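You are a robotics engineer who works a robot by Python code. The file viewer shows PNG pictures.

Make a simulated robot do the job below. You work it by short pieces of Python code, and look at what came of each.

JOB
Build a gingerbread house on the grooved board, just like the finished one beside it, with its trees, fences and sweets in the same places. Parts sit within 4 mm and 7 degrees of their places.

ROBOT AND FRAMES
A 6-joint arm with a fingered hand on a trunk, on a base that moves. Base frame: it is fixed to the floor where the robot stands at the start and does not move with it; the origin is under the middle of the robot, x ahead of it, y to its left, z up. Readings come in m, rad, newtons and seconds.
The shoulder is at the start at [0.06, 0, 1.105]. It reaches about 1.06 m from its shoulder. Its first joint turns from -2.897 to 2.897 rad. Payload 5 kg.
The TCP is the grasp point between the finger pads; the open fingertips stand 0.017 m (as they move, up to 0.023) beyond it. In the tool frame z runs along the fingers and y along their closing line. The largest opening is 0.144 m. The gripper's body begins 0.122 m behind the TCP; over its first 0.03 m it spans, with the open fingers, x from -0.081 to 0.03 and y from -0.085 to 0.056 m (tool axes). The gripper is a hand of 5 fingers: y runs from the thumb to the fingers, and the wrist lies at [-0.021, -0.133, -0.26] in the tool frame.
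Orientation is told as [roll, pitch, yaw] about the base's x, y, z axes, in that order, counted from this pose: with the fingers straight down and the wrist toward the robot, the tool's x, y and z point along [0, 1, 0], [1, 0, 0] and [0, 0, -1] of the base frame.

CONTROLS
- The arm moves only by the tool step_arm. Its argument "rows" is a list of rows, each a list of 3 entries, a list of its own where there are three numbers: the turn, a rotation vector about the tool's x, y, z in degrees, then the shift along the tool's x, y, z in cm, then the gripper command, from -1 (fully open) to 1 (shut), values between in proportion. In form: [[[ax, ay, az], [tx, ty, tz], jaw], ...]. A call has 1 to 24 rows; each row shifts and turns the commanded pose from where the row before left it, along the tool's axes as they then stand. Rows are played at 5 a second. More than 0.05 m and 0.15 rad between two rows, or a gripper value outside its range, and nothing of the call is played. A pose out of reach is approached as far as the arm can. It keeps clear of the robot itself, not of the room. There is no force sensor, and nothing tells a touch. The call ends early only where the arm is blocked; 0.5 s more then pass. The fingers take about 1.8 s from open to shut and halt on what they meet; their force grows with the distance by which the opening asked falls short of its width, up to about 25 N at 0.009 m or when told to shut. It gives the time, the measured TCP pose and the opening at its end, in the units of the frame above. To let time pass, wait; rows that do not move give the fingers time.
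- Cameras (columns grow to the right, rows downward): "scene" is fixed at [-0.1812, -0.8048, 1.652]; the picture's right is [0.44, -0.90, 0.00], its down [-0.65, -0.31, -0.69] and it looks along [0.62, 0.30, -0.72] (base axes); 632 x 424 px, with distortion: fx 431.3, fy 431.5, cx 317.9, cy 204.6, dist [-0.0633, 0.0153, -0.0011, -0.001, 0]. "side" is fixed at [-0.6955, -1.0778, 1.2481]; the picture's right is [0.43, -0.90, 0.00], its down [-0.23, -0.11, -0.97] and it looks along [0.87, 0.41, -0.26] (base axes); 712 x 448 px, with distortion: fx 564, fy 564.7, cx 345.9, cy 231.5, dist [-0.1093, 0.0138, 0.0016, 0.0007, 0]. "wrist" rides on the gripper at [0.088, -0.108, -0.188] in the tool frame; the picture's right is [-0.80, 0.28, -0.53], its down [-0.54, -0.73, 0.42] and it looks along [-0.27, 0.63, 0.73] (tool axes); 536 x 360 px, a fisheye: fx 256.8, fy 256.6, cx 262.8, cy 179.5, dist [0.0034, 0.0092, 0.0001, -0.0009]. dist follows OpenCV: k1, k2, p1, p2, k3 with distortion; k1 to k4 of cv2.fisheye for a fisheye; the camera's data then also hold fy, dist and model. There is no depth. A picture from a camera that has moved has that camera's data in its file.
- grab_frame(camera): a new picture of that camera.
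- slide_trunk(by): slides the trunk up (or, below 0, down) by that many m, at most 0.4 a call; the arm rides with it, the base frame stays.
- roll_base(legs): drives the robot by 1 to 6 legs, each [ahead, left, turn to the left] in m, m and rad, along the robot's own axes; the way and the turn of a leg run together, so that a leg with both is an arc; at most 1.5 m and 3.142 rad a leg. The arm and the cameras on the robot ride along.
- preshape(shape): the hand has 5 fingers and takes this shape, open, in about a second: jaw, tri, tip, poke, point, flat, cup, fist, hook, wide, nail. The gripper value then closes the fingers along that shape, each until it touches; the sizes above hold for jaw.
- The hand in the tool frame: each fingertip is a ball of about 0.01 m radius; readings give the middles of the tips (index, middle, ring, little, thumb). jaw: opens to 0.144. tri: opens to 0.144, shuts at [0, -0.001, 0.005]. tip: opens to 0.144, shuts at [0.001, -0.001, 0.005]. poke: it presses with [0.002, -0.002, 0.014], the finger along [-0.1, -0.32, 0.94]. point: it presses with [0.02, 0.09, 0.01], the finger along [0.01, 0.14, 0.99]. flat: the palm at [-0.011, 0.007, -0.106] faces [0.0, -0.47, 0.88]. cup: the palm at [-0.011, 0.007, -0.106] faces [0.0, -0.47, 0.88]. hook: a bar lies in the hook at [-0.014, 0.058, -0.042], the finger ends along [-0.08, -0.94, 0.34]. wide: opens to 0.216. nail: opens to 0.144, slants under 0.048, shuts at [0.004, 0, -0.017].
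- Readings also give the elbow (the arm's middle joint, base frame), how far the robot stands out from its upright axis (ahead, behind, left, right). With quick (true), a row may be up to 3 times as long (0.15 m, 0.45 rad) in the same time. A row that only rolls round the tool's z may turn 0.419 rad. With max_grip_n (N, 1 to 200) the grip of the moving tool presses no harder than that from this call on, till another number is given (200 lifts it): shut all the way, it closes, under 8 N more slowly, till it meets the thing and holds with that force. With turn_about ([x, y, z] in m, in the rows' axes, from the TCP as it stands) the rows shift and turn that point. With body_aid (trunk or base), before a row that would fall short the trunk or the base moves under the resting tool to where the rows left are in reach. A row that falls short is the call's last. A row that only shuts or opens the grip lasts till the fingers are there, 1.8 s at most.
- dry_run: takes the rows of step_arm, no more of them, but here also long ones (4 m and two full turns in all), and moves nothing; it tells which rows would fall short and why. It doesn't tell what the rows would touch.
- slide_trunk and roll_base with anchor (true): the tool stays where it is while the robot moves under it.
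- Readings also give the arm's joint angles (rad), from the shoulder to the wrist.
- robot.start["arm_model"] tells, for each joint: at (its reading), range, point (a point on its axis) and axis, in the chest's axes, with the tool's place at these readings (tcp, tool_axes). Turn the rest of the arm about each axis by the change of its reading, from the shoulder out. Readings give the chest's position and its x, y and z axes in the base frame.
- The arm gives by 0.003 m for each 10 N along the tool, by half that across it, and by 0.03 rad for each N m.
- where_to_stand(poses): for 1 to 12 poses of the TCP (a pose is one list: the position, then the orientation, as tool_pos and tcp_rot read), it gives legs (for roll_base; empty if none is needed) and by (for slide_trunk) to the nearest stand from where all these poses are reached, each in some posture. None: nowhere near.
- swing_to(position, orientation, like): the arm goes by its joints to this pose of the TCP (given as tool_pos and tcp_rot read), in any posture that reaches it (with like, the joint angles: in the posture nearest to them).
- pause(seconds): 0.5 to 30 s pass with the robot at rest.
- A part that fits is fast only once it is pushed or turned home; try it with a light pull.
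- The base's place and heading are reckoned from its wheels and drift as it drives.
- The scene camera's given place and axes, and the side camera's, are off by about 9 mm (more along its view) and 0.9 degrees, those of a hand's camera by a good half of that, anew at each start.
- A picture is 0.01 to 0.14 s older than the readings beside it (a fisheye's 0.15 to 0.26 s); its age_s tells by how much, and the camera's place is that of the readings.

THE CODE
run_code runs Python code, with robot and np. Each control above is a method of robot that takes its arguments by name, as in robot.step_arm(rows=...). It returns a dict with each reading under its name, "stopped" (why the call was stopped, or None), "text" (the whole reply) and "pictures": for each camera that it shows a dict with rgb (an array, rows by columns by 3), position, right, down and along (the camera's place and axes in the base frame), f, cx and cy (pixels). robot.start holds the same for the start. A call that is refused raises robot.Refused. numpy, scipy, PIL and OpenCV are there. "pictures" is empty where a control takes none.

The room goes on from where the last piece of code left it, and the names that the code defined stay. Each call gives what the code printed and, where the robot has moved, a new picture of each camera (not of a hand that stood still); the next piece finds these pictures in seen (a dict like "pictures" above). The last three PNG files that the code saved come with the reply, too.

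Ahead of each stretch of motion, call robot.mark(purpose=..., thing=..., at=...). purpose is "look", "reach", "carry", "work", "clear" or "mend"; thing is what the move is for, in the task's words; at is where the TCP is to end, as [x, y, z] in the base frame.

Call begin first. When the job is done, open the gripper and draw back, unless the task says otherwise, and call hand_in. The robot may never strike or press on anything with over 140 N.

Request:
begin()

```text
The code runs in /workdir/runs/start0.
t: 0.0
tool_pos: [0.1069, -0.4653, 1.0702]
tcp_rot: [0.002, 0.0, 0.0]
width: 0.1437
shape: jaw
fingertips: [[0.0081, 0.0807, 0.0046], [-0.0153, 0.0825, 0.0056], [-0.0386, 0.0837, 0.0001], [-0.0608, 0.0806, -0.0262], [-0.0001, -0.0832, 0.0038]]
joint angles: [1.745, 0.164, 0.0, 1.787, 0.159, 1.637, -2.429]
elbow: [0.0428, -0.0962, 1.4485]
trunk travel left (down, up): [-0.514, 0.076]
robot x, y, heading: [-0.0022, 0.0018, -0.001]
stands out: [0.319, 0.319, 0.319, 0.553]
chest position: [-0.0011, -0.0005, 1.1043]
chest axes: [[1.0, 0.0, 0.0005], [0.0, 1.0, 0.0009], [-0.0005, -0.0009, 1.0]]
at 0 s; pictures: scene, wrist, side
```

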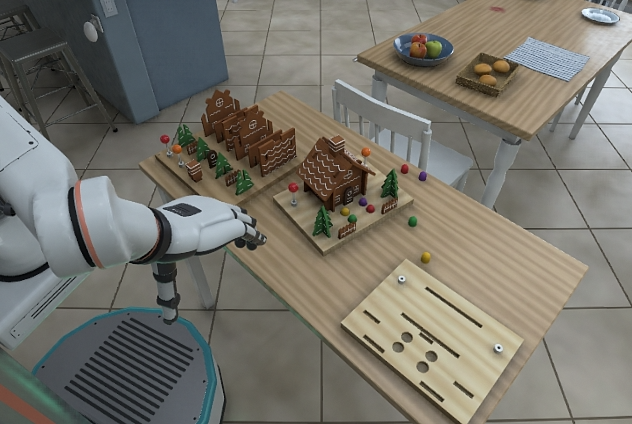

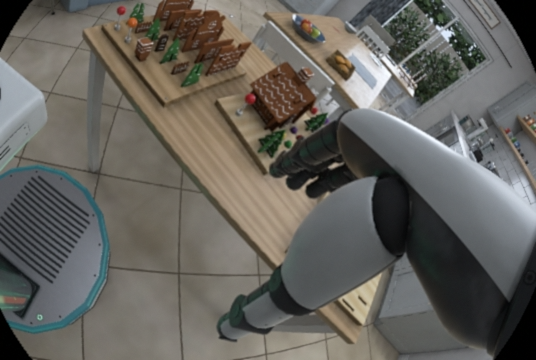

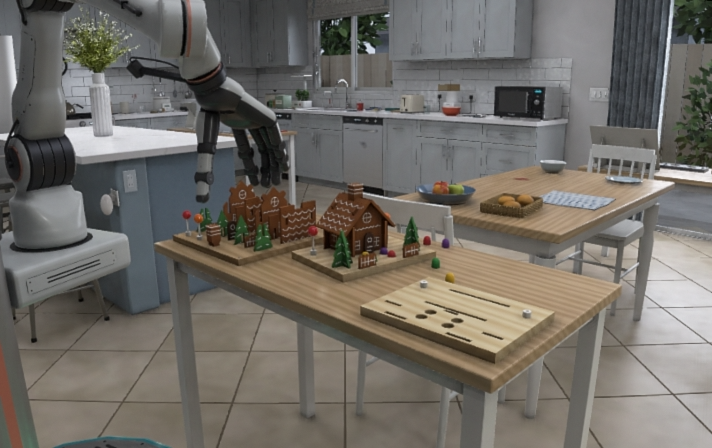

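```python
import cv2, json
from PIL import Image
print(robot.start.keys())
print(robot.start['arm_model'])
for k,p in robot.start['pictures'].items():
    print(k,{a:(b if a!='rgb' else b.shape) for a,b in p.items()})
def crop(p,x0,y0,x1,y1,s,name):
    im=p['rgb'] if isinstance(p,dict) else p
    c=cv2.resize(im[y0:y1,x0:x1],None,fx=s,fy=s,interpolation=cv2.INTER_CUBIC)
    Image.fromarray(c).save(name)
P=robot.start['pictures']
crop(P['scene'],130,70,320,220,6,'a.png')
crop(P['scene'],260,120,450,280,6,'b.png')
crop(P['side'],160,170,470,300,4,'c.png')
```

```text
dict_keys(['stopped', 'text', 't', 'tool_pos', 'tcp_rot', 'width', 'shape', 'fingertips', 'joint angles', 'elbow', 'trunk travel left (down, up)', 'robot x, y, heading', 'stands out', 'chest position', 'chest axes', 'pictures', 'arm_model'])
{'at': [1.74463, 0.16441, 0.0, 1.78722, 0.15865, 1.63747, -2.42915], 'range': [[-2.86234, 2.86234], [-1.46608, 2.05949], [0.0, 0.0], [0.03491, 2.56563], [-2.86234, 2.86234], [-2.86234, 2.86234], [-3.00197, 3.00197]], 'point': [[0.0605, 0.0008, -0.1714], [0.0605, 0.001, 0.0002], [0.0576, -0.016, 0.1049], [0.044, -0.0938, 0.3429], [0.0204, -0.2282, 0.3305], [-0.0244, -0.4834, 0.2271], [0.0177, -0.4834, 0.1711]], 'axis': [[-0.0005, -0.0009, -1.0], [0.9849, -0.1729, -0.0003], [0.0, 0.0, 0.0], [0.9849, -0.1729, -0.0003], [-0.1607, -0.9147, -0.3708], [0.7531, -0.6553, -0.0587], [0.6014, -0.0007, -0.799]], 'slides': [False, False, False, False, False, False, False], 'tcp': [0.1088, -0.4623, -0.0332], 'tool_axes': [[-0.0001, 1.0, -0.0009], [1.0, 0.0001, -0.0005], [-0.0005, -0.0009, -1.0]]}
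scene {'position': array([-0.1812, -0.8048,  1.652 ]), 'right': array([ 0.4362, -0.8998,  0.    ]), 'down': array([-0.6493, -0.3148, -0.6924]), 'along': array([ 0.623 ,  0.302 , -0.7216]), 'f': 431.3, 'cx': 317.9, 'cy': 204.6, 'fy': 431.5, 'dist': array([-0.0633,  0.0153, -0.0011, -0.001 ,  0.    ]), 'model': 'radial', 'age_s': 0.045, 'rgb': (424, 632, 3)}
wrist {'position': array([-1.2000e-03, -3.7630e-01,  1.2599e+00]), 'right': array([ 0.2836, -0.7965,  0.534 ]), 'down': array([-0.7262, -0.5421, -0.4228]), 'along': array([ 0.6262, -0.2679, -0.7322]), 'f': 256.8, 'cx': 262.8, 'cy': 179.5, 'fy': 256.6, 'dist': array([ 0.0034,  0.0092,  0.0001, -0.0009]), 'model': 'fisheye', 'age_s': 0.199, 'rgb': (360, 536, 3)}
side {'position': array([-0.6955, -1.0778,  1.2481]), 'right': array([ 0.4279, -0.9038,  0.    ]), 'down': array([-0.2319, -0.1098, -0.9665]), 'along': array([ 0.8736,  0.4135, -0.2565]), 'f': 564.0, 'cx': 345.9, 'cy': 231.5, 'fy': 564.7, 'dist': array([-0.1093,  0.0138,  0.0016,  0.0007,  0.    ]), 'model': 'radial', 'age_s': 0.02, 'rgb': (448, 712, 3)}
at 0 s; pictures: a.png, b.png, c.png
```

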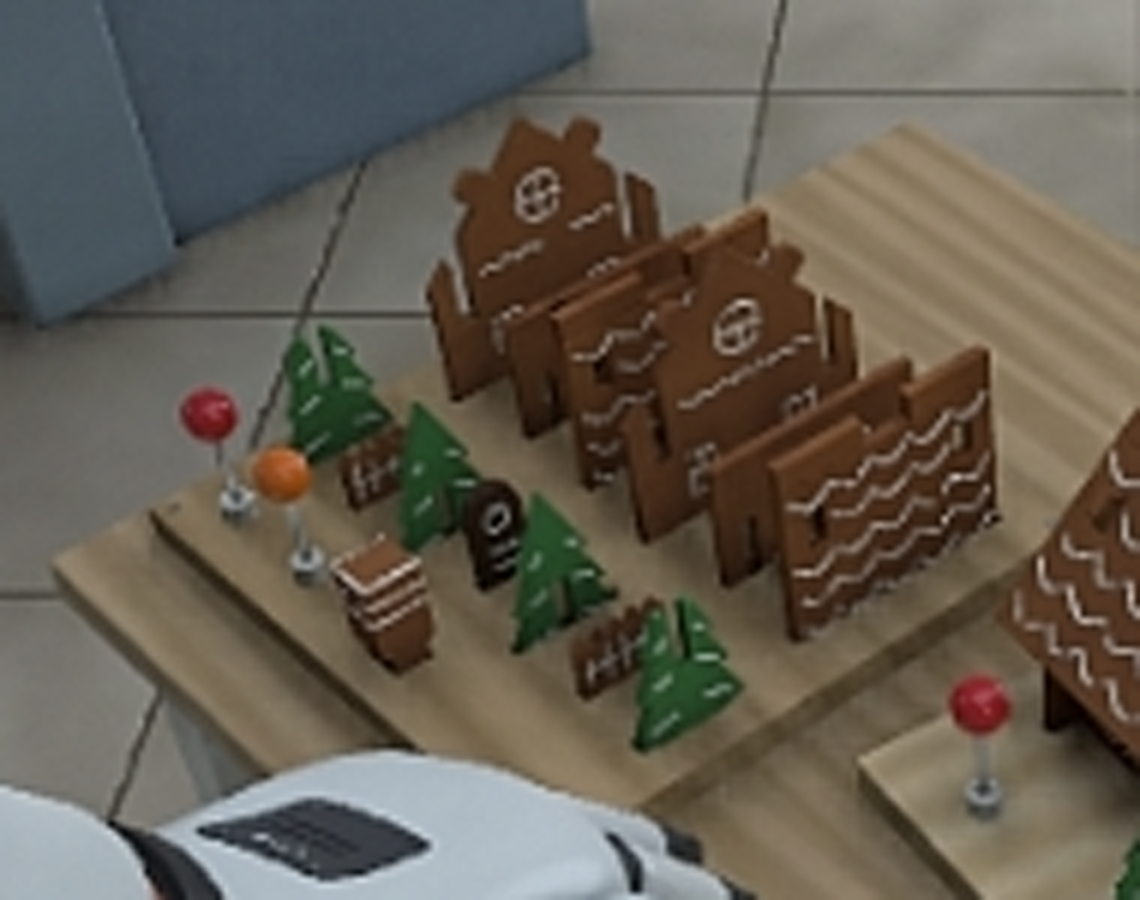

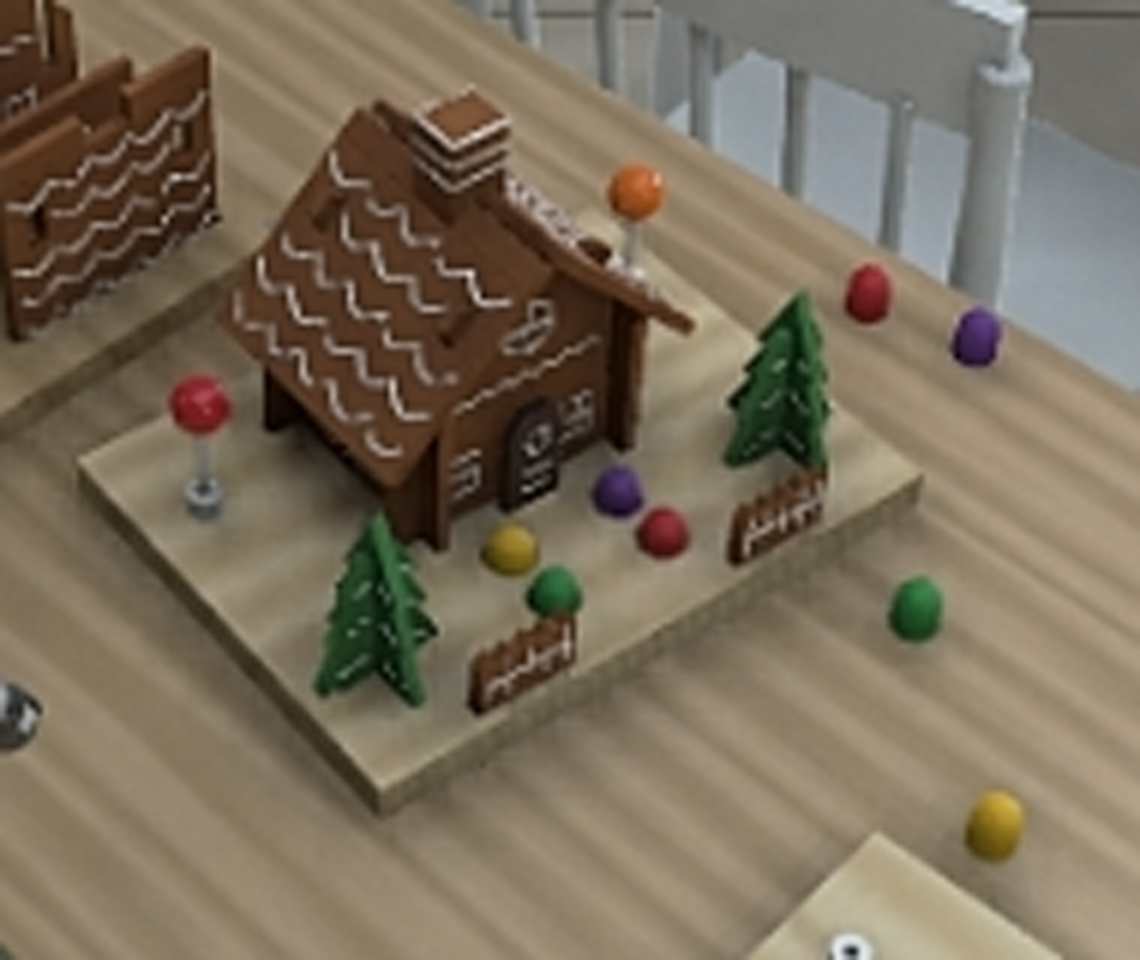

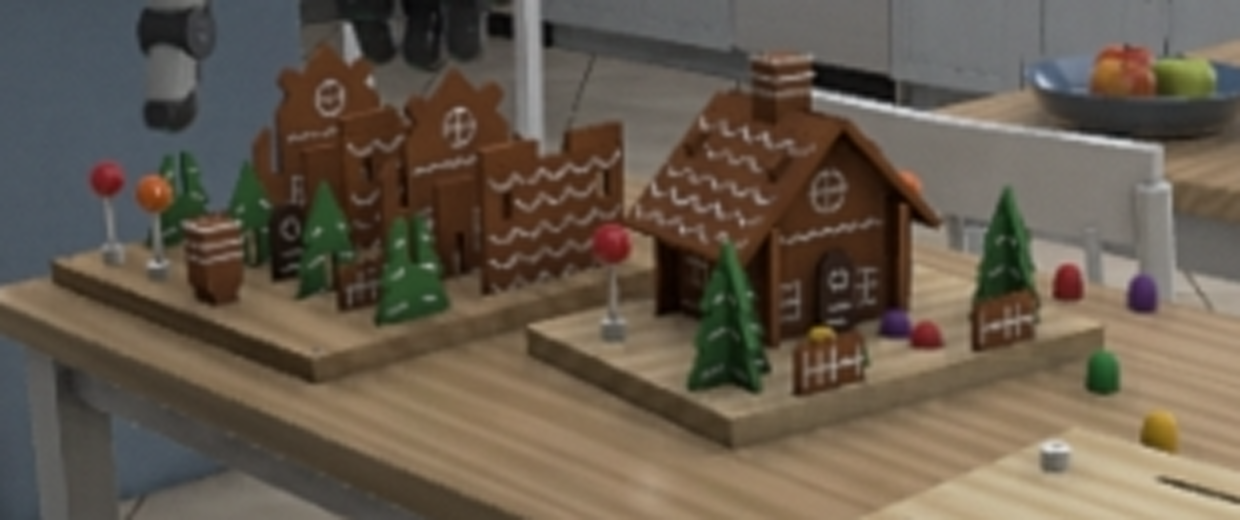

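```python
import time
fr={}
for cam in ['scene','side','wrist']:
    L=[]
    for i in range(6):
        r=robot.grab_frame(camera=cam)
        L.append(r['pictures'][cam]['rgb'].astype(float))
    print(cam,np.abs(L[0]-L[1]).mean(), r['t'] if 't' in r else None)
    fr[cam]=np.clip(np.mean(L,0),0,255).astype(np.uint8)
print(r.keys(), r['text'])
crop(fr['scene'],330,240,540,424,5,'a.png')
crop(fr['side'],350,260,570,370,5,'b.png')
crop(fr['wrist'],80,0,360,190,4,'c.png')
```

```text
scene 0.8137737839344001 None
side 0.7988573852996255 None
wrist 6.553909273079049 None
dict_keys(['stopped', 'text', 'taken', 'pictures']) taken
at 0 s; pictures: a.png, b.png, c.png
```

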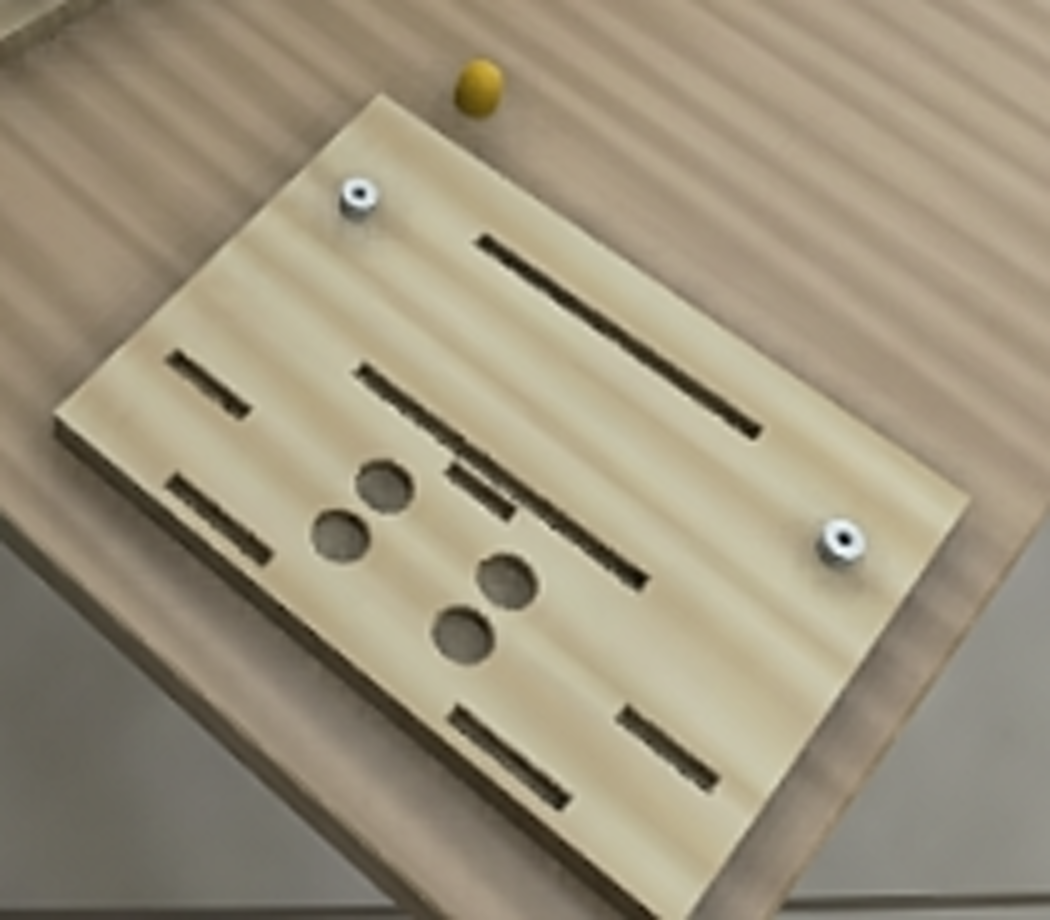

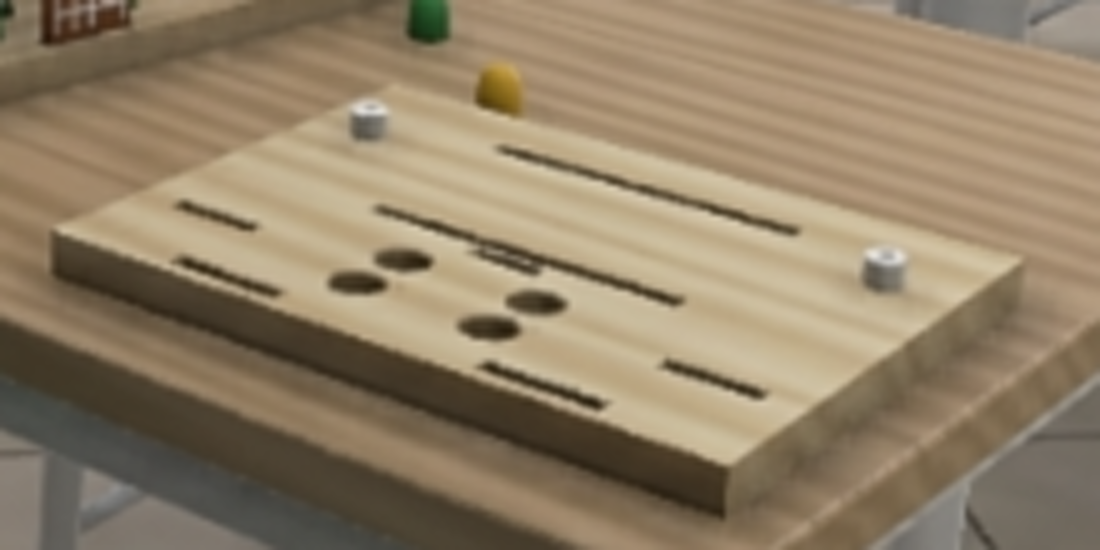

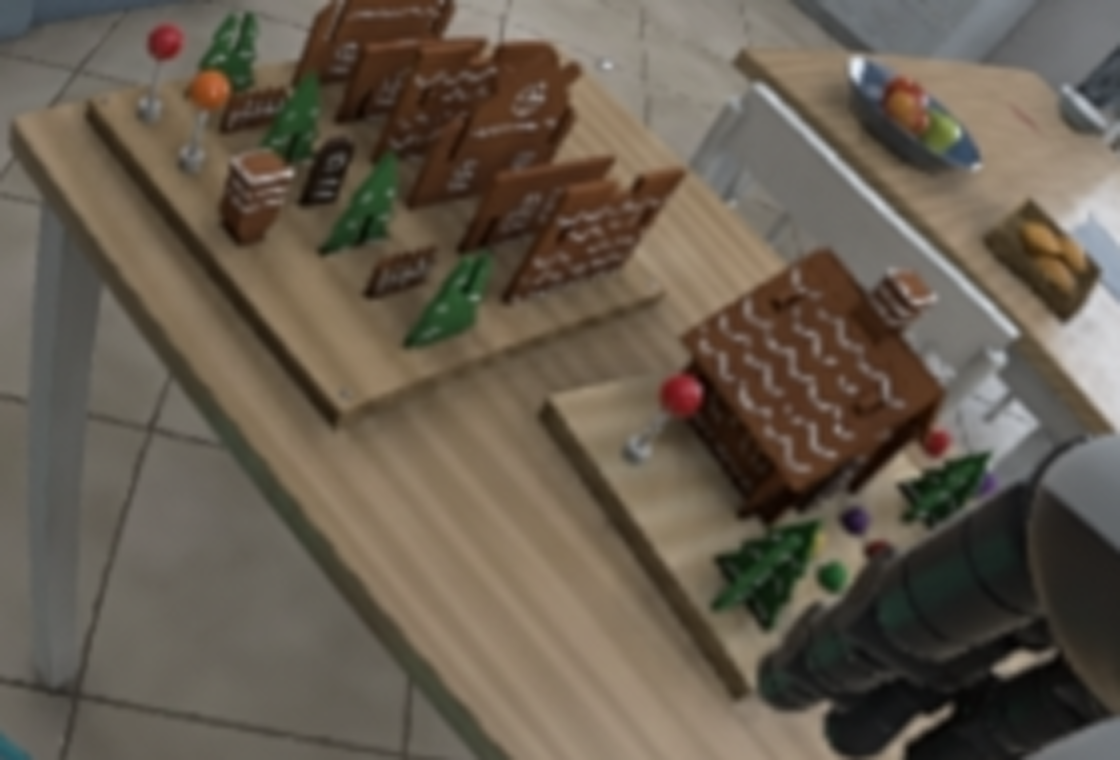

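```python
import os, pickle
print(os.getcwd(), os.cpu_count())
lib = r'''
import numpy as np, cv2, pickle
from PIL import Image
from scipy.spatial.transform import Rotation as Rot
from scipy.optimize import least_squares
R0=np.array([[0,1,0],[1,0,0],[0,0,-1.]]).T
def rpy2R(rpy): return Rot.from_euler('xyz',rpy).as_matrix()@R0
def R2rpy(R): return Rot.from_matrix(R@R0.T).as_euler('xyz')
def Rz(d): return Rot.from_euler('z',d,degrees=True).as_matrix()
def Rx(d): return Rot.from_euler('x',d,degrees=True).as_matrix()
def Ry(d): return Rot.from_euler('y',d,degrees=True).as_matrix()
def orth(M):
    u,s,vt=np.linalg.svd(M); return u@vt
class Cam:
    def __init__(s,p=None):
        if p is None: return
        s.C=np.array(p['position'],float); s.R=orth(np.array([p['right'],p['down'],p['along']],float).T)
        s.fx=p['f']; s.fy=p['fy']; s.cx=p['cx']; s.cy=p['cy']; s.d=np.array(p['dist'],float); s.fish=p['model']=='fisheye'
    def at(s,C,R):
        c=Cam(); c.__dict__.update(s.__dict__); c.C=np.array(C,float); c.R=np.array(R,float); return c
    def adj(s,v):
        return s.at(s.C+s.R@v[:3], s.R@Rot.from_rotvec(v[3:6]).as_matrix())
    def proj(s,X):
        X=np.asarray(X,float); q=(X-s.C)@s.R
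        x,y,z=q[...,0],q[...,1],q[...,2]
        if s.fish:
            r=np.hypot(x,y)+1e-12; t=np.arctan2(r,z); t2=t*t
            td=t*(1+t2*(s.d[0]+t2*(s.d[1]+t2*(s.d[2]+t2*s.d[3]))))
            a,b=x/r*td,y/r*td
        else:
            x=x/z;y=y/z;r2=x*x+y*y;k1,k2,p1,p2,k3=s.d
            f=1+r2*(k1+r2*(k2+r2*k3))
            a=x*f+2*p1*x*y+p2*(r2+2*x*x); b=y*f+p1*(r2+2*y*y)+2*p2*x*y
        return np.stack([s.fx*a+s.cx,s.fy*b+s.cy],-1)
    def ray(s,uv):
        uv=np.asarray(uv,float); a=(uv[...,0]-s.cx)/s.fx; b=(uv[...,1]-s.cy)/s.fy
        if s.fish:
            td=np.hypot(a,b)+1e-12; t=td.copy()
            for i in range(10):
                t2=t*t; t=td/(1+t2*(s.d[0]+t2*(s.d[1]+t2*(s.d[2]+t2*s.d[3]))))
            q=np.stack([a/td*np.sin(t),b/td*np.sin(t),np.cos(t)],-1)
        else:
            x,y=a.copy(),b.copy();k1,k2,p1,p2,k3=s.d
            for i in range(15):
                r2=x*x+y*y;f=1+r2*(k1+r2*(k2+r2*k3))
                x,y=(a-2*p1*x*y-p2*(r2+2*x*x))/f,(b-p1*(r2+2*y*y)-2*p2*x*y)/f
            q=np.stack([x,y,np.ones_like(x)],-1); q/=np.linalg.norm(q,axis=-1,keepdims=True)
        return q@s.R.T
    def onplane(s,uv,p0,n):
        d=s.ray(uv); n=np.array(n,float); t=((np.array(p0)-s.C)@n)/(d@n); return s.C+d*np.asarray(t)[...,None]
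    def onz(s,uv,z): return s.onplane(uv,[0,0,z],[0,0,1])
def tri(obs):
    A=np.zeros((3,3));b=np.zeros(3)
    for c,uv in obs:
        d=c.ray(uv);M=np.eye(3)-np.outer(d,d);A+=M;b+=M@c.C
    X=np.linalg.solve(A,b)
    r=least_squares(lambda X:np.concatenate([c.proj(X)-uv for c,uv in obs]),X)
    return r.x,r.fun
def zoom(im,x0,y0,x1,y1,s,name=None,grid=10,gamma=1.0,pts=None,segs=None):
    x0,y0,x1,y1=[int(v) for v in (x0,y0,x1,y1)]
    M=np.array([[1/s,0,x0],[0,1/s,y0]],float)   # zoomed px (a,b) -> source px (x0+a/s, y0+b/s)
    c=cv2.warpAffine(im.astype(np.float32),M,(int((x1-x0)*s),int((y1-y0)*s)),flags=cv2.INTER_CUBIC|cv2.WARP_INVERSE_MAP)
    c=(255*np.clip(c/255,0,1)**gamma).astype(np.uint8).copy()
    if grid:
        for x in range(-(-x0//grid)*grid,x1,grid):
            a=int((x-x0)*s); cv2.line(c,(a,0),(a,6),(255,255,0),1); cv2.putText(c,str(x),(a-10,18),0,0.38,(255,255,0),1)
        for y in range(-(-y0//grid)*grid,y1,grid):
            a=int((y-y0)*s); cv2.line(c,(0,a),(6,a),(255,255,0),1); cv2.putText(c,str(y),(8,a+4),0,0.38,(255,255,0),1)
    T=lambda p:tuple(int(round(v*16)) for v in ((p[0]-x0)*s,(p[1]-y0)*s))
    if segs is not None:
        for g in segs:
            col=(0,255,255)
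            if isinstance(g,tuple): g,col=g
            for p,q in zip(g[:-1],g[1:]):
                if np.abs(p).max()<3000 and np.abs(q).max()<3000: cv2.line(c,T(p),T(q),col,1,cv2.LINE_AA,4)
    if pts is not None:
        for p in pts: cv2.circle(c,T(p),40,(255,0,255),1,cv2.LINE_AA,4)
    if name: Image.fromarray(c).save(name)
    return c
'''
open('lib.py','w').write(lib); exec(lib)
np.set_printoptions(precision=4,suppress=True,linewidth=160)
cS0=Cam(P['scene']); cD0=Cam(P['side']); cW0=Cam(P['wrist'])
def avg(cam,n=8):
    L=[]
    for i in range(n):
        r=robot.grab_frame(camera=cam); L.append(r['pictures'][cam]['rgb'].astype(np.float32))
    return np.mean(L,0), r['pictures'][cam]
F=[]
def snap(st,tag,nw=10):
    f={'tag':tag,'st':{k:v for k,v in st.items() if k not in('pictures','text','arm_model')}}
    f['wrist'],pw=avg('wrist',nw); f['scene'],_=avg('scene',3); f['side'],_=avg('side',3)
    f['cw']=Cam(pw); f['p']=np.array(st['tool_pos']); f['R']=rpy2R(st['tcp_rot'])
    F.append(f); return f
f0=snap(robot.start,'start')
print(f0['R'].T@(f0['cw'].C-f0['p']), f0['R'].T@f0['cw'].R)
print(robot.start['tool_pos'],robot.start['tcp_rot'], f0['cw'].C)
zoom(f0['scene'],330,240,540,424,6,'a.png')
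zoom(f0['side'],350,260,570,370,6,'b.png')
```

```text
/workdir/runs/start0 2
[ 0.0894 -0.1081 -0.1895] [[-0.7954 -0.5429 -0.2694]
 [ 0.2836 -0.7262  0.6262]
 [-0.5356  0.4217  0.7316]]
[0.1069, -0.4653, 1.0702] [0.002, 0.0, 0.0] [-0.0012 -0.3763  1.2599]
at 0 s; pictures: a.png, b.png
```

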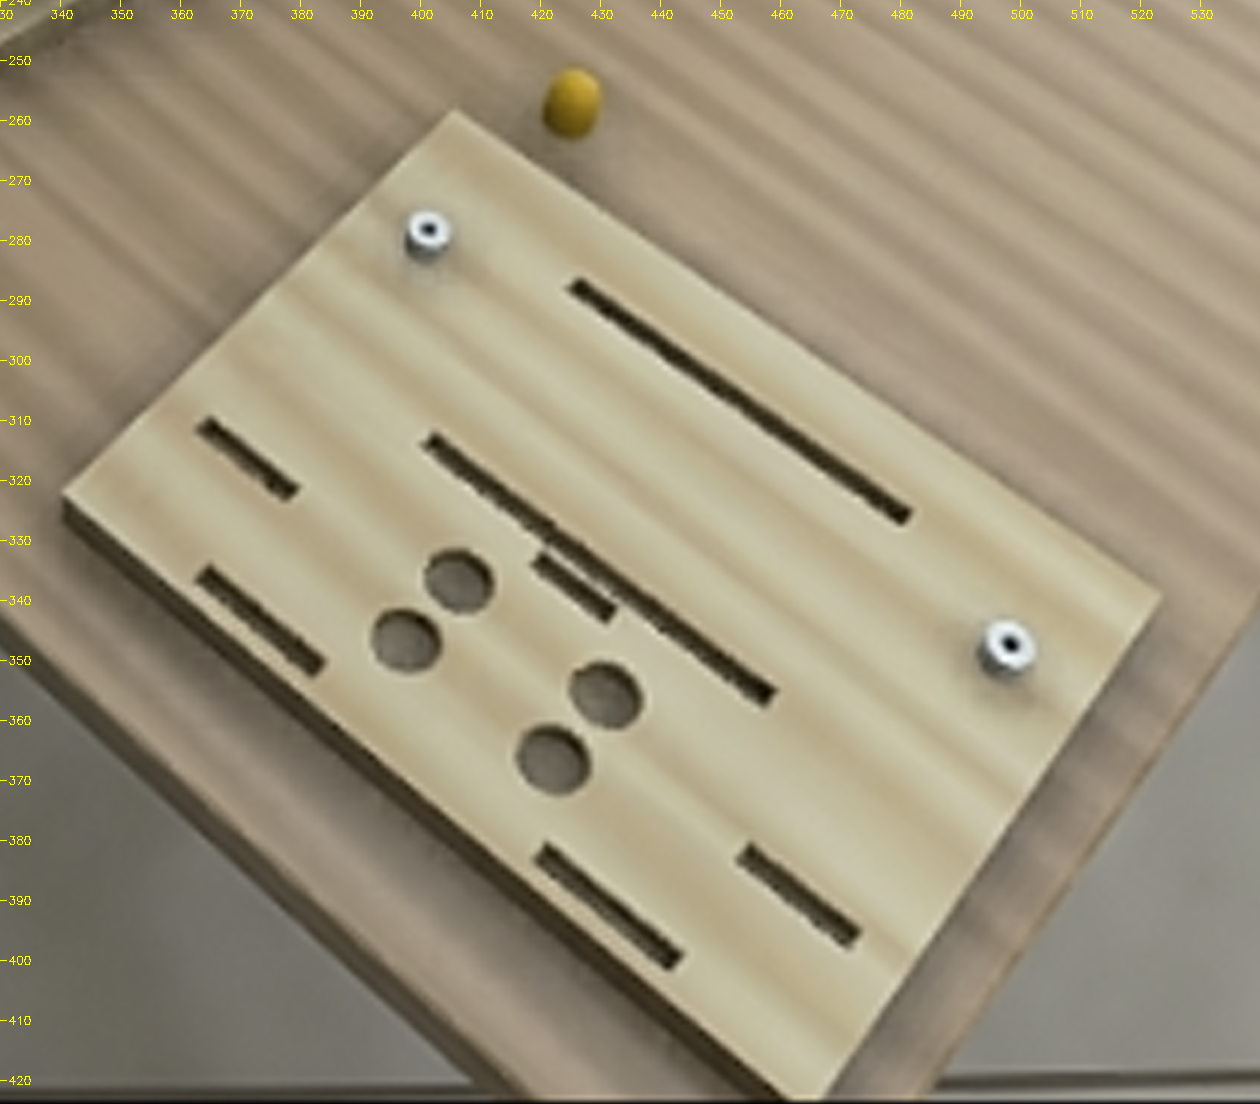

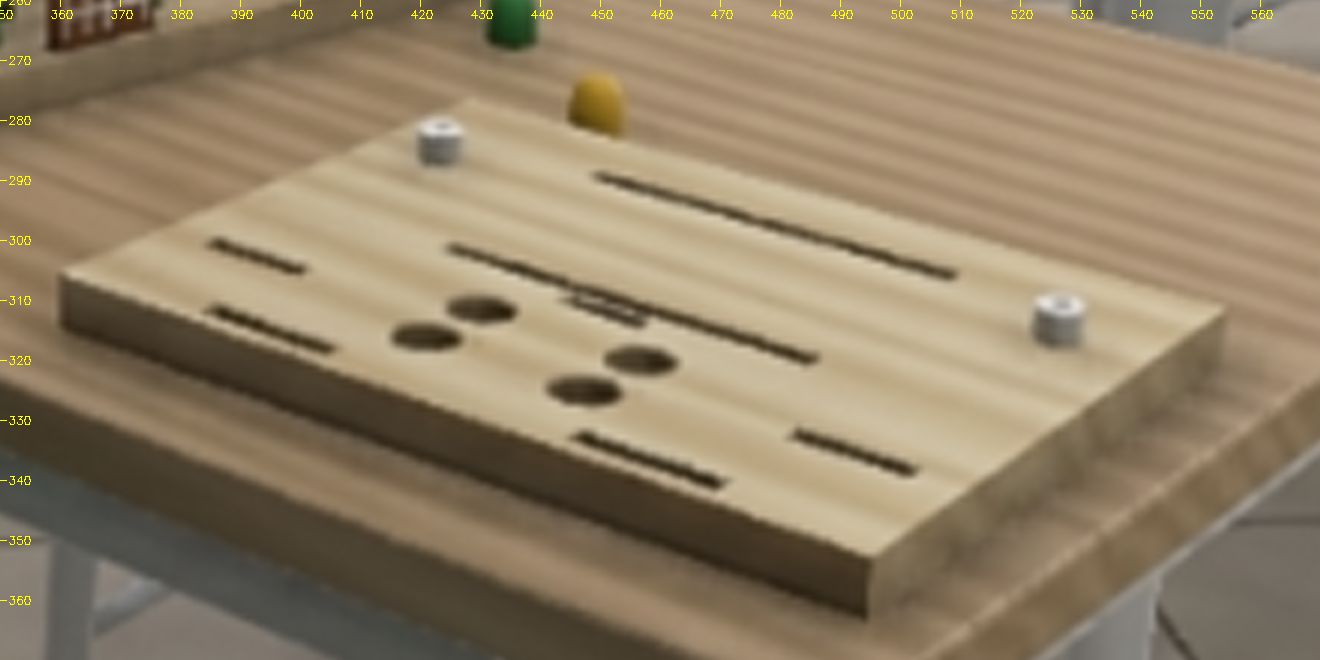

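```python
def Z(x0,y0,s): return lambda a,b:np.array([x0+a/s,y0+b/s])
s_=Z(330,240,6); d_=Z(350,260,6)
pairs={'bFL':(s_(62,493),d_(60,275)),'bBL':(s_(455,109),d_(470,97)),'bBR':(s_(1161,596),d_(1226,310)),
'sockL':(s_(429,229),d_(441,126)),'sockR':(s_(1010,644),d_(1060,303)),
'h1':(s_(459,581),d_(481,309)),'h2':(s_(407,640),d_(426,337)),'h3':(s_(606,695),d_(641,360)),'h4':(s_(554,760),d_(585,390)),
'bFLb':(s_(65,520),d_(62,326))}
for k,(a,b) in pairs.items(): print(k,*tri([(cS0,a),(cD0,b)]))
zoom(f0['scene'],130,75,310,215,7,'a.png',gamma=0.8)
zoom(f0['side'],150,170,330,280,7,'b.png',gamma=0.8)
zoom(f0['wrist'],75,0,265,120,7,'c.png',gamma=0.8)
```

```text
bFL [ 0.2473 -0.6566  0.8228] [ 2.763  -0.099  -2.5581  0.1532]
bBL [ 0.4676 -0.7285  0.8247] [ 1.8931 -0.1105 -1.7878  0.2821]
bBR [ 0.3702 -1.0143  0.8259] [ 0.8775 -0.0727 -0.8128  0.2515]
sockL [ 0.4    -0.7383  0.8368] [ 2.002  -0.1111 -1.89    0.2831]
sockR [ 0.3224 -0.9672  0.8386] [ 1.1246 -0.0846 -1.0433  0.2872]
h1 [ 0.2739 -0.7929  0.8247] [ 2.0827 -0.1096 -1.9198  0.2901]
h2 [ 0.2457 -0.7838  0.8246] [ 2.1489 -0.1069 -1.9741  0.2728]
h3 [ 0.255  -0.8503  0.8252] [ 1.949  -0.1119 -1.786   0.3267]
h4 [ 0.2255 -0.8409  0.8256] [ 1.9161 -0.1043 -1.7495  0.2971]
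bFLb [ 0.2467 -0.6583  0.8054] [ 2.5045 -0.0896 -2.2961  0.1377]
at 0 s; pictures: a.png, b.png, c.png
```

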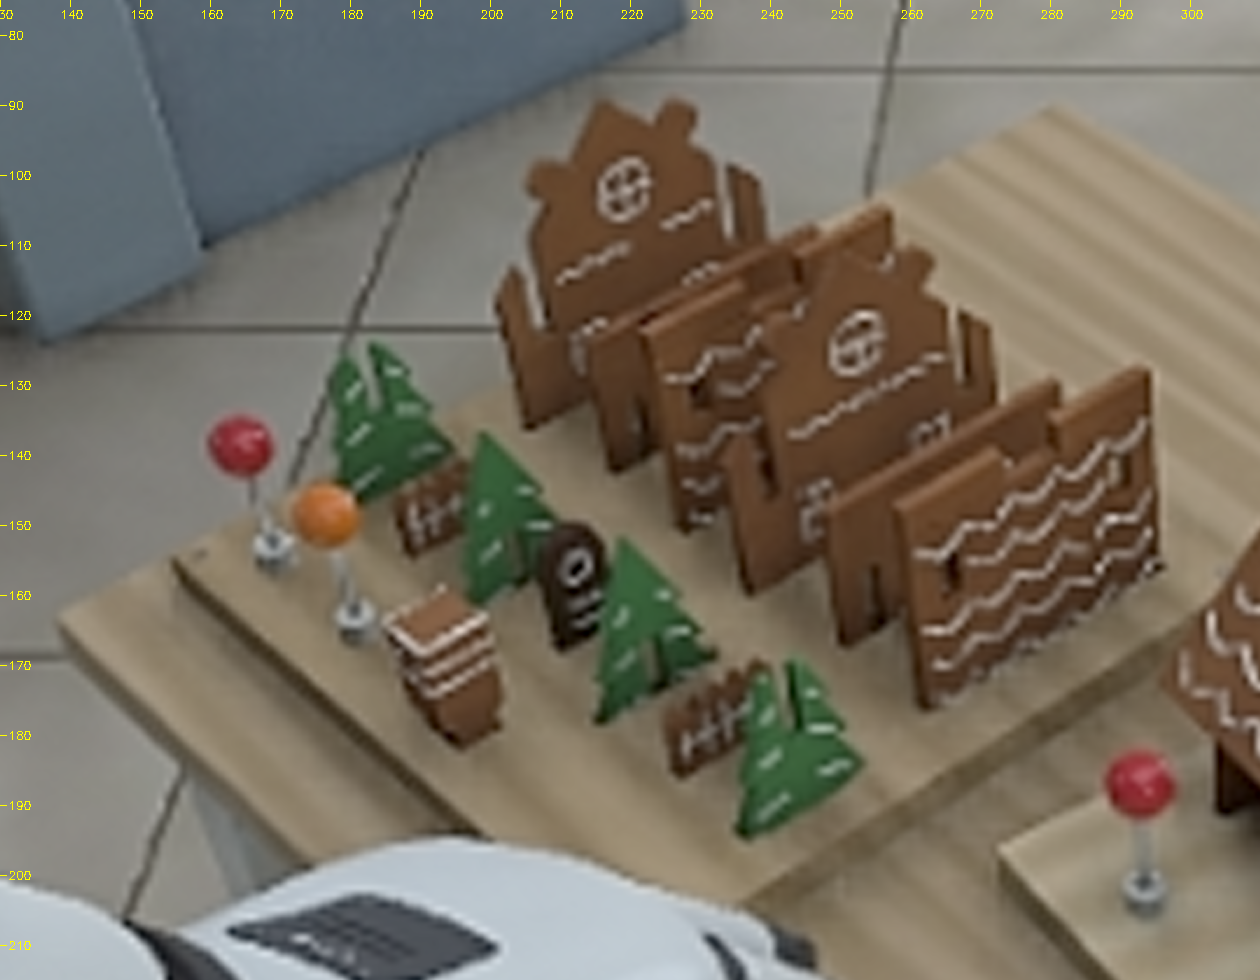

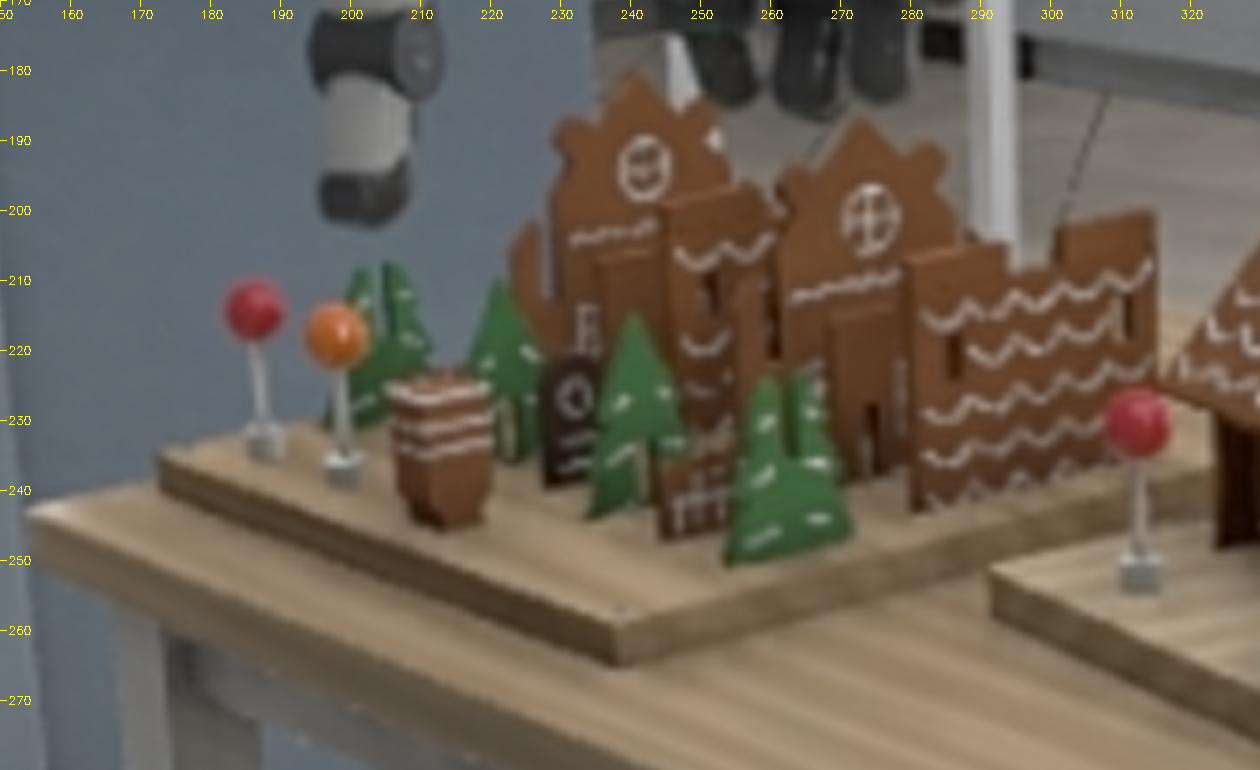

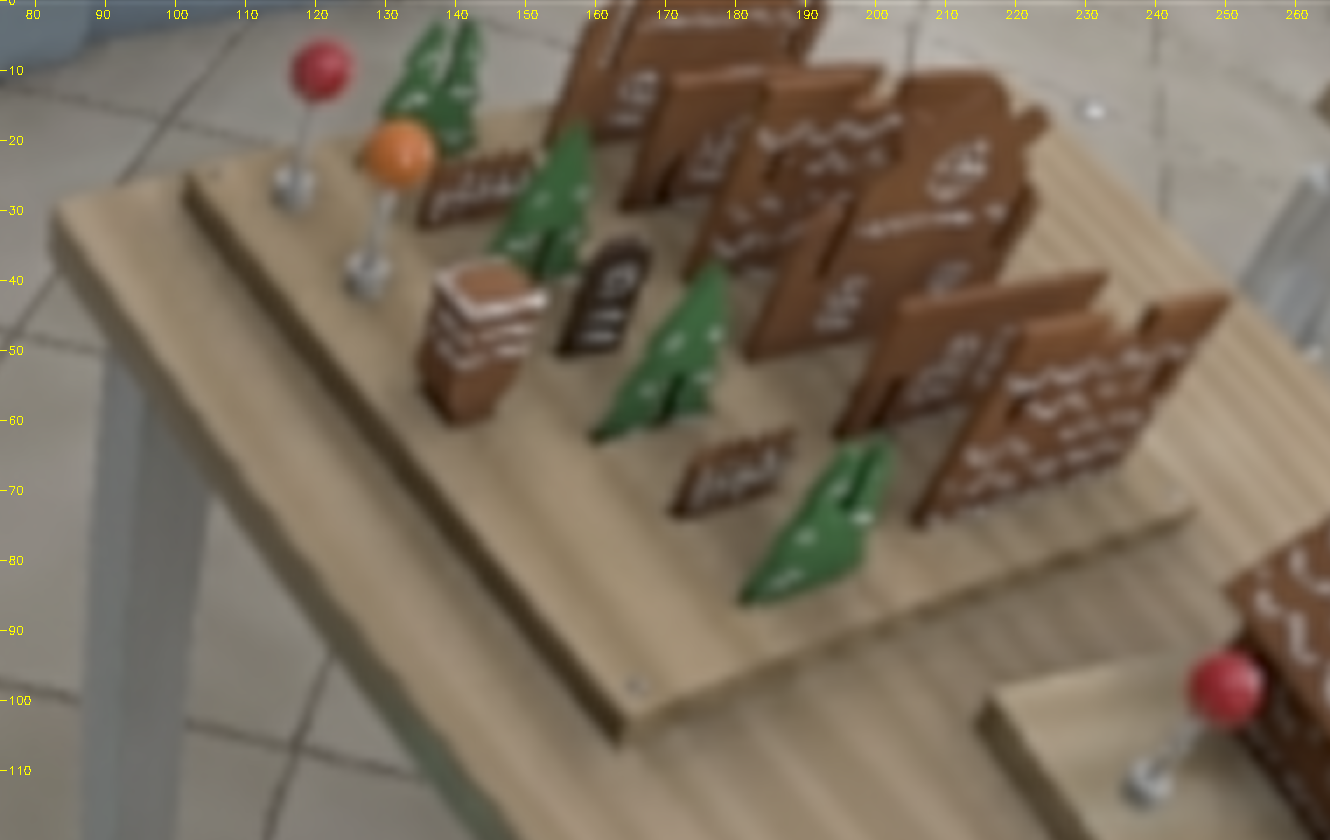

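```python
zoom(f0['scene'],265,125,445,275,7,'a.png',gamma=0.8)
zoom(f0['side'],280,175,465,290,7,'b.png',gamma=0.8)
zoom(f0['wrist'],205,50,345,190,7,'c.png',gamma=0.7)
```

```text
at 0 s; pictures: a.png, b.png, c.png
```

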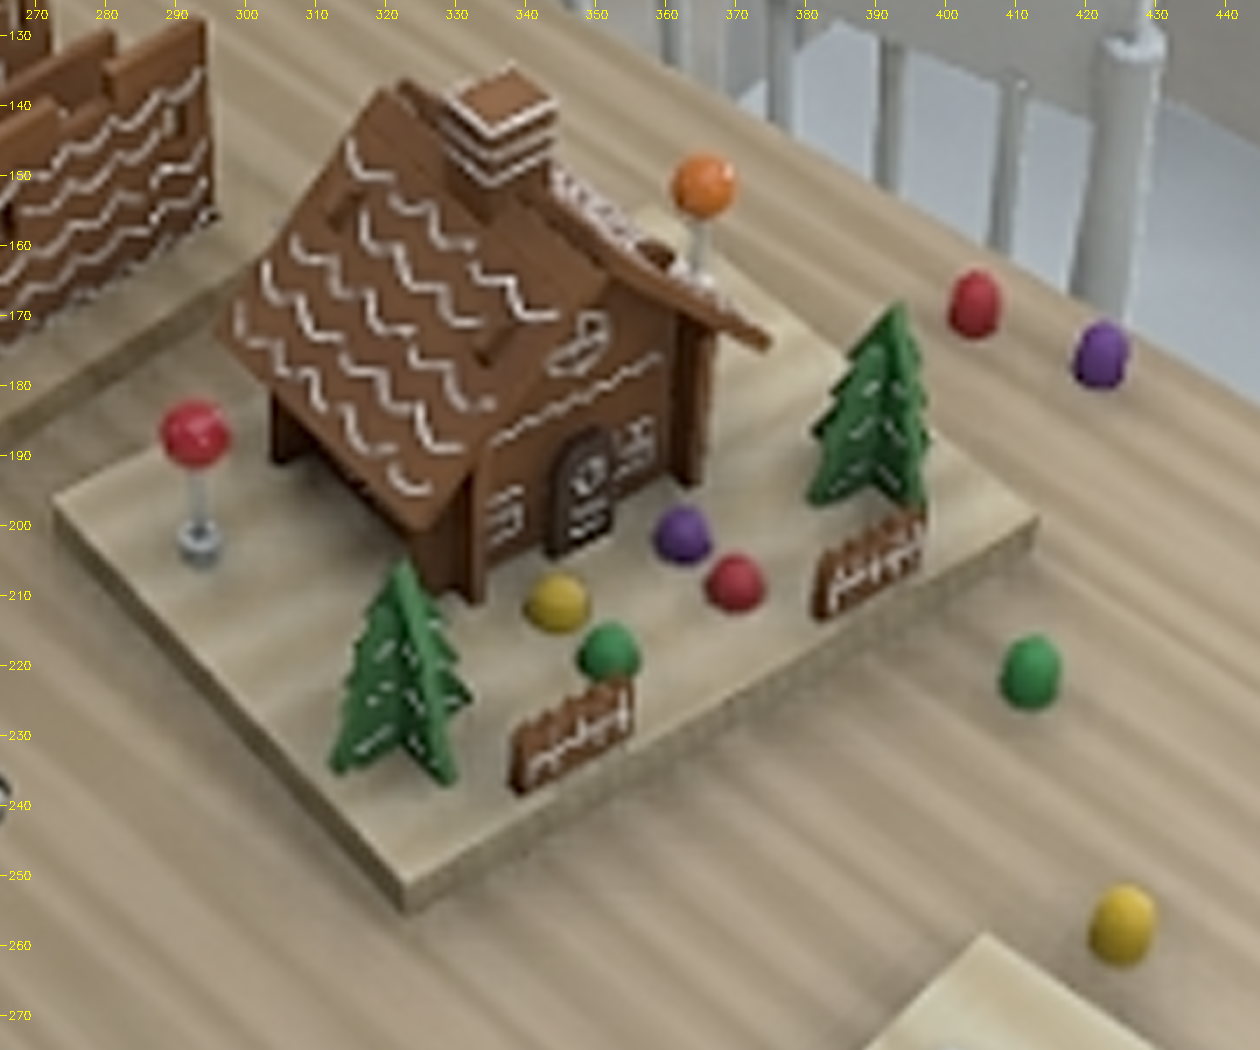

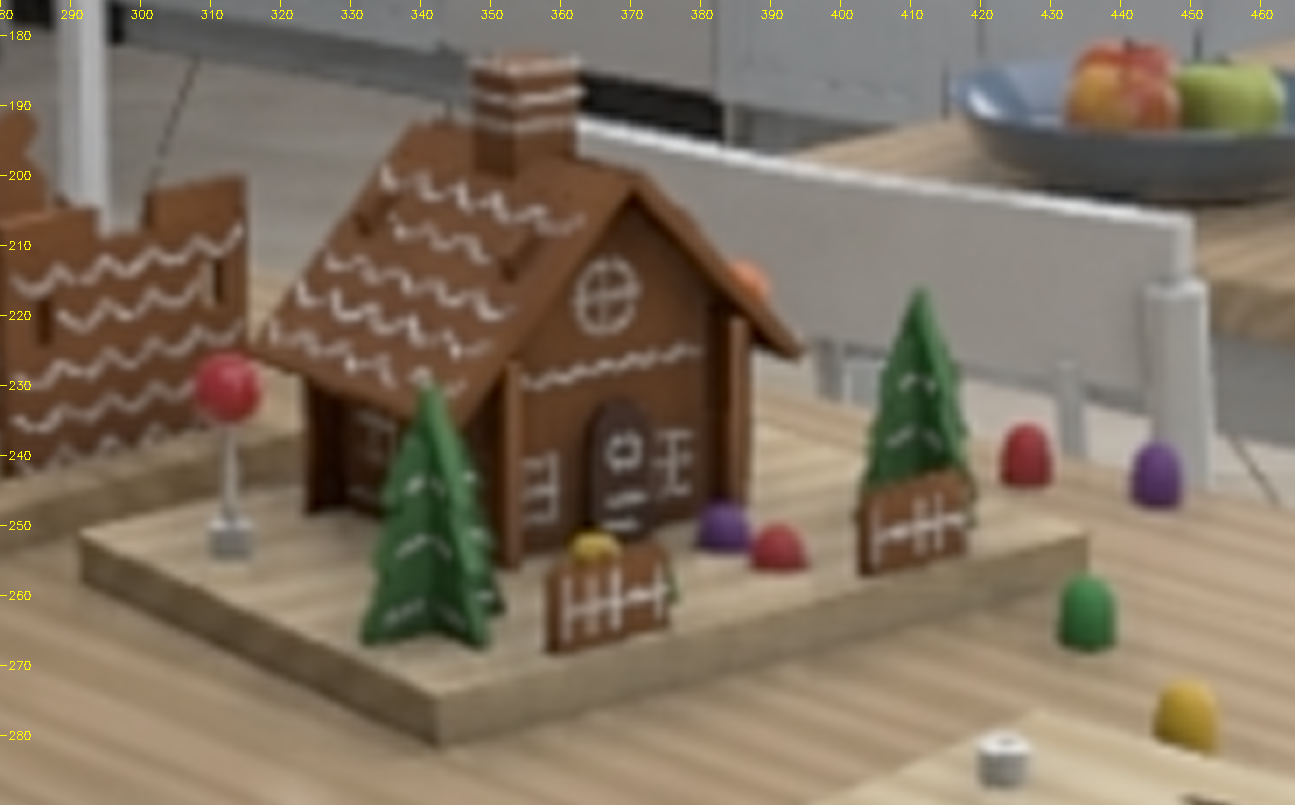

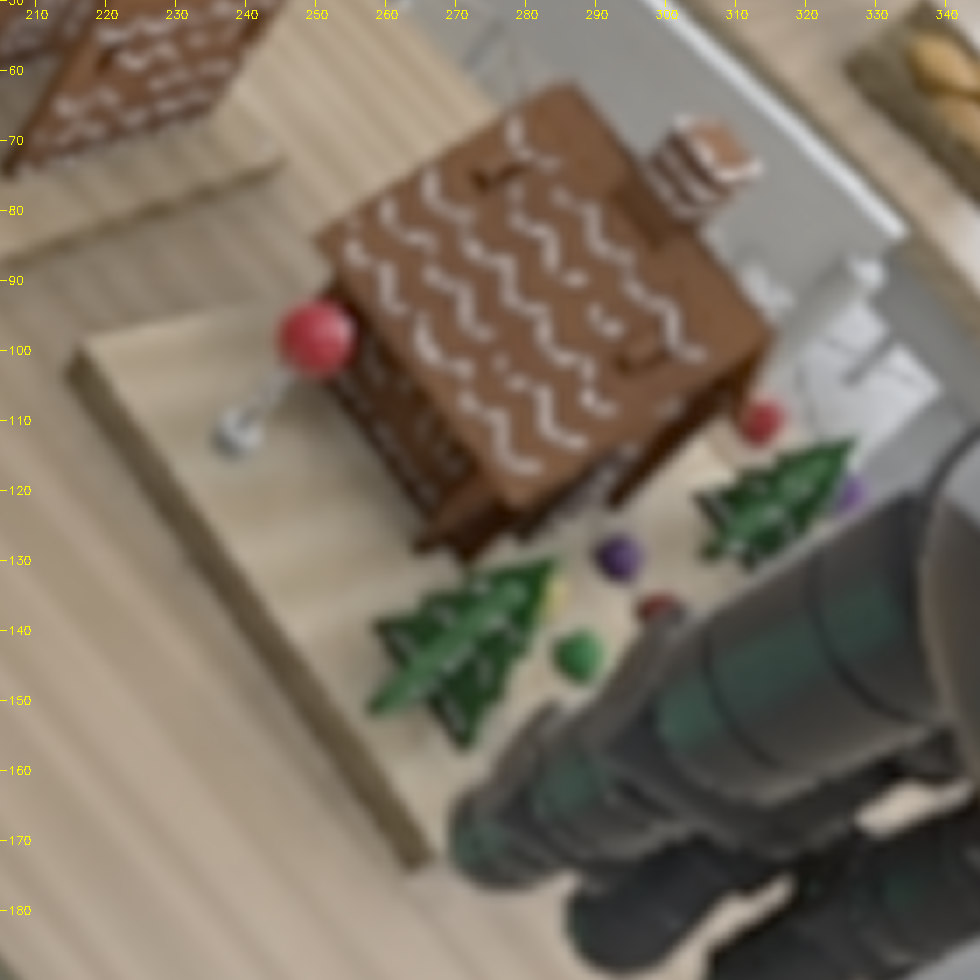

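```python
tips=f0['p']+np.array(robot.start['fingertips'])@f0['R'].T
zoom(f0['scene'],70,170,290,340,5,'a.png',gamma=0.7,pts=cS0.proj(tips))
zoom(f0['side'],110,30,310,220,5,'b.png',gamma=0.7,pts=cD0.proj(tips))
zoom(f0['wrist'],0,0,536,360,2.4,'c.png',grid=20,gamma=0.7,pts=cW0.proj(tips))
```

```text
at 0 s; pictures: a.png, b.png, c.png
```

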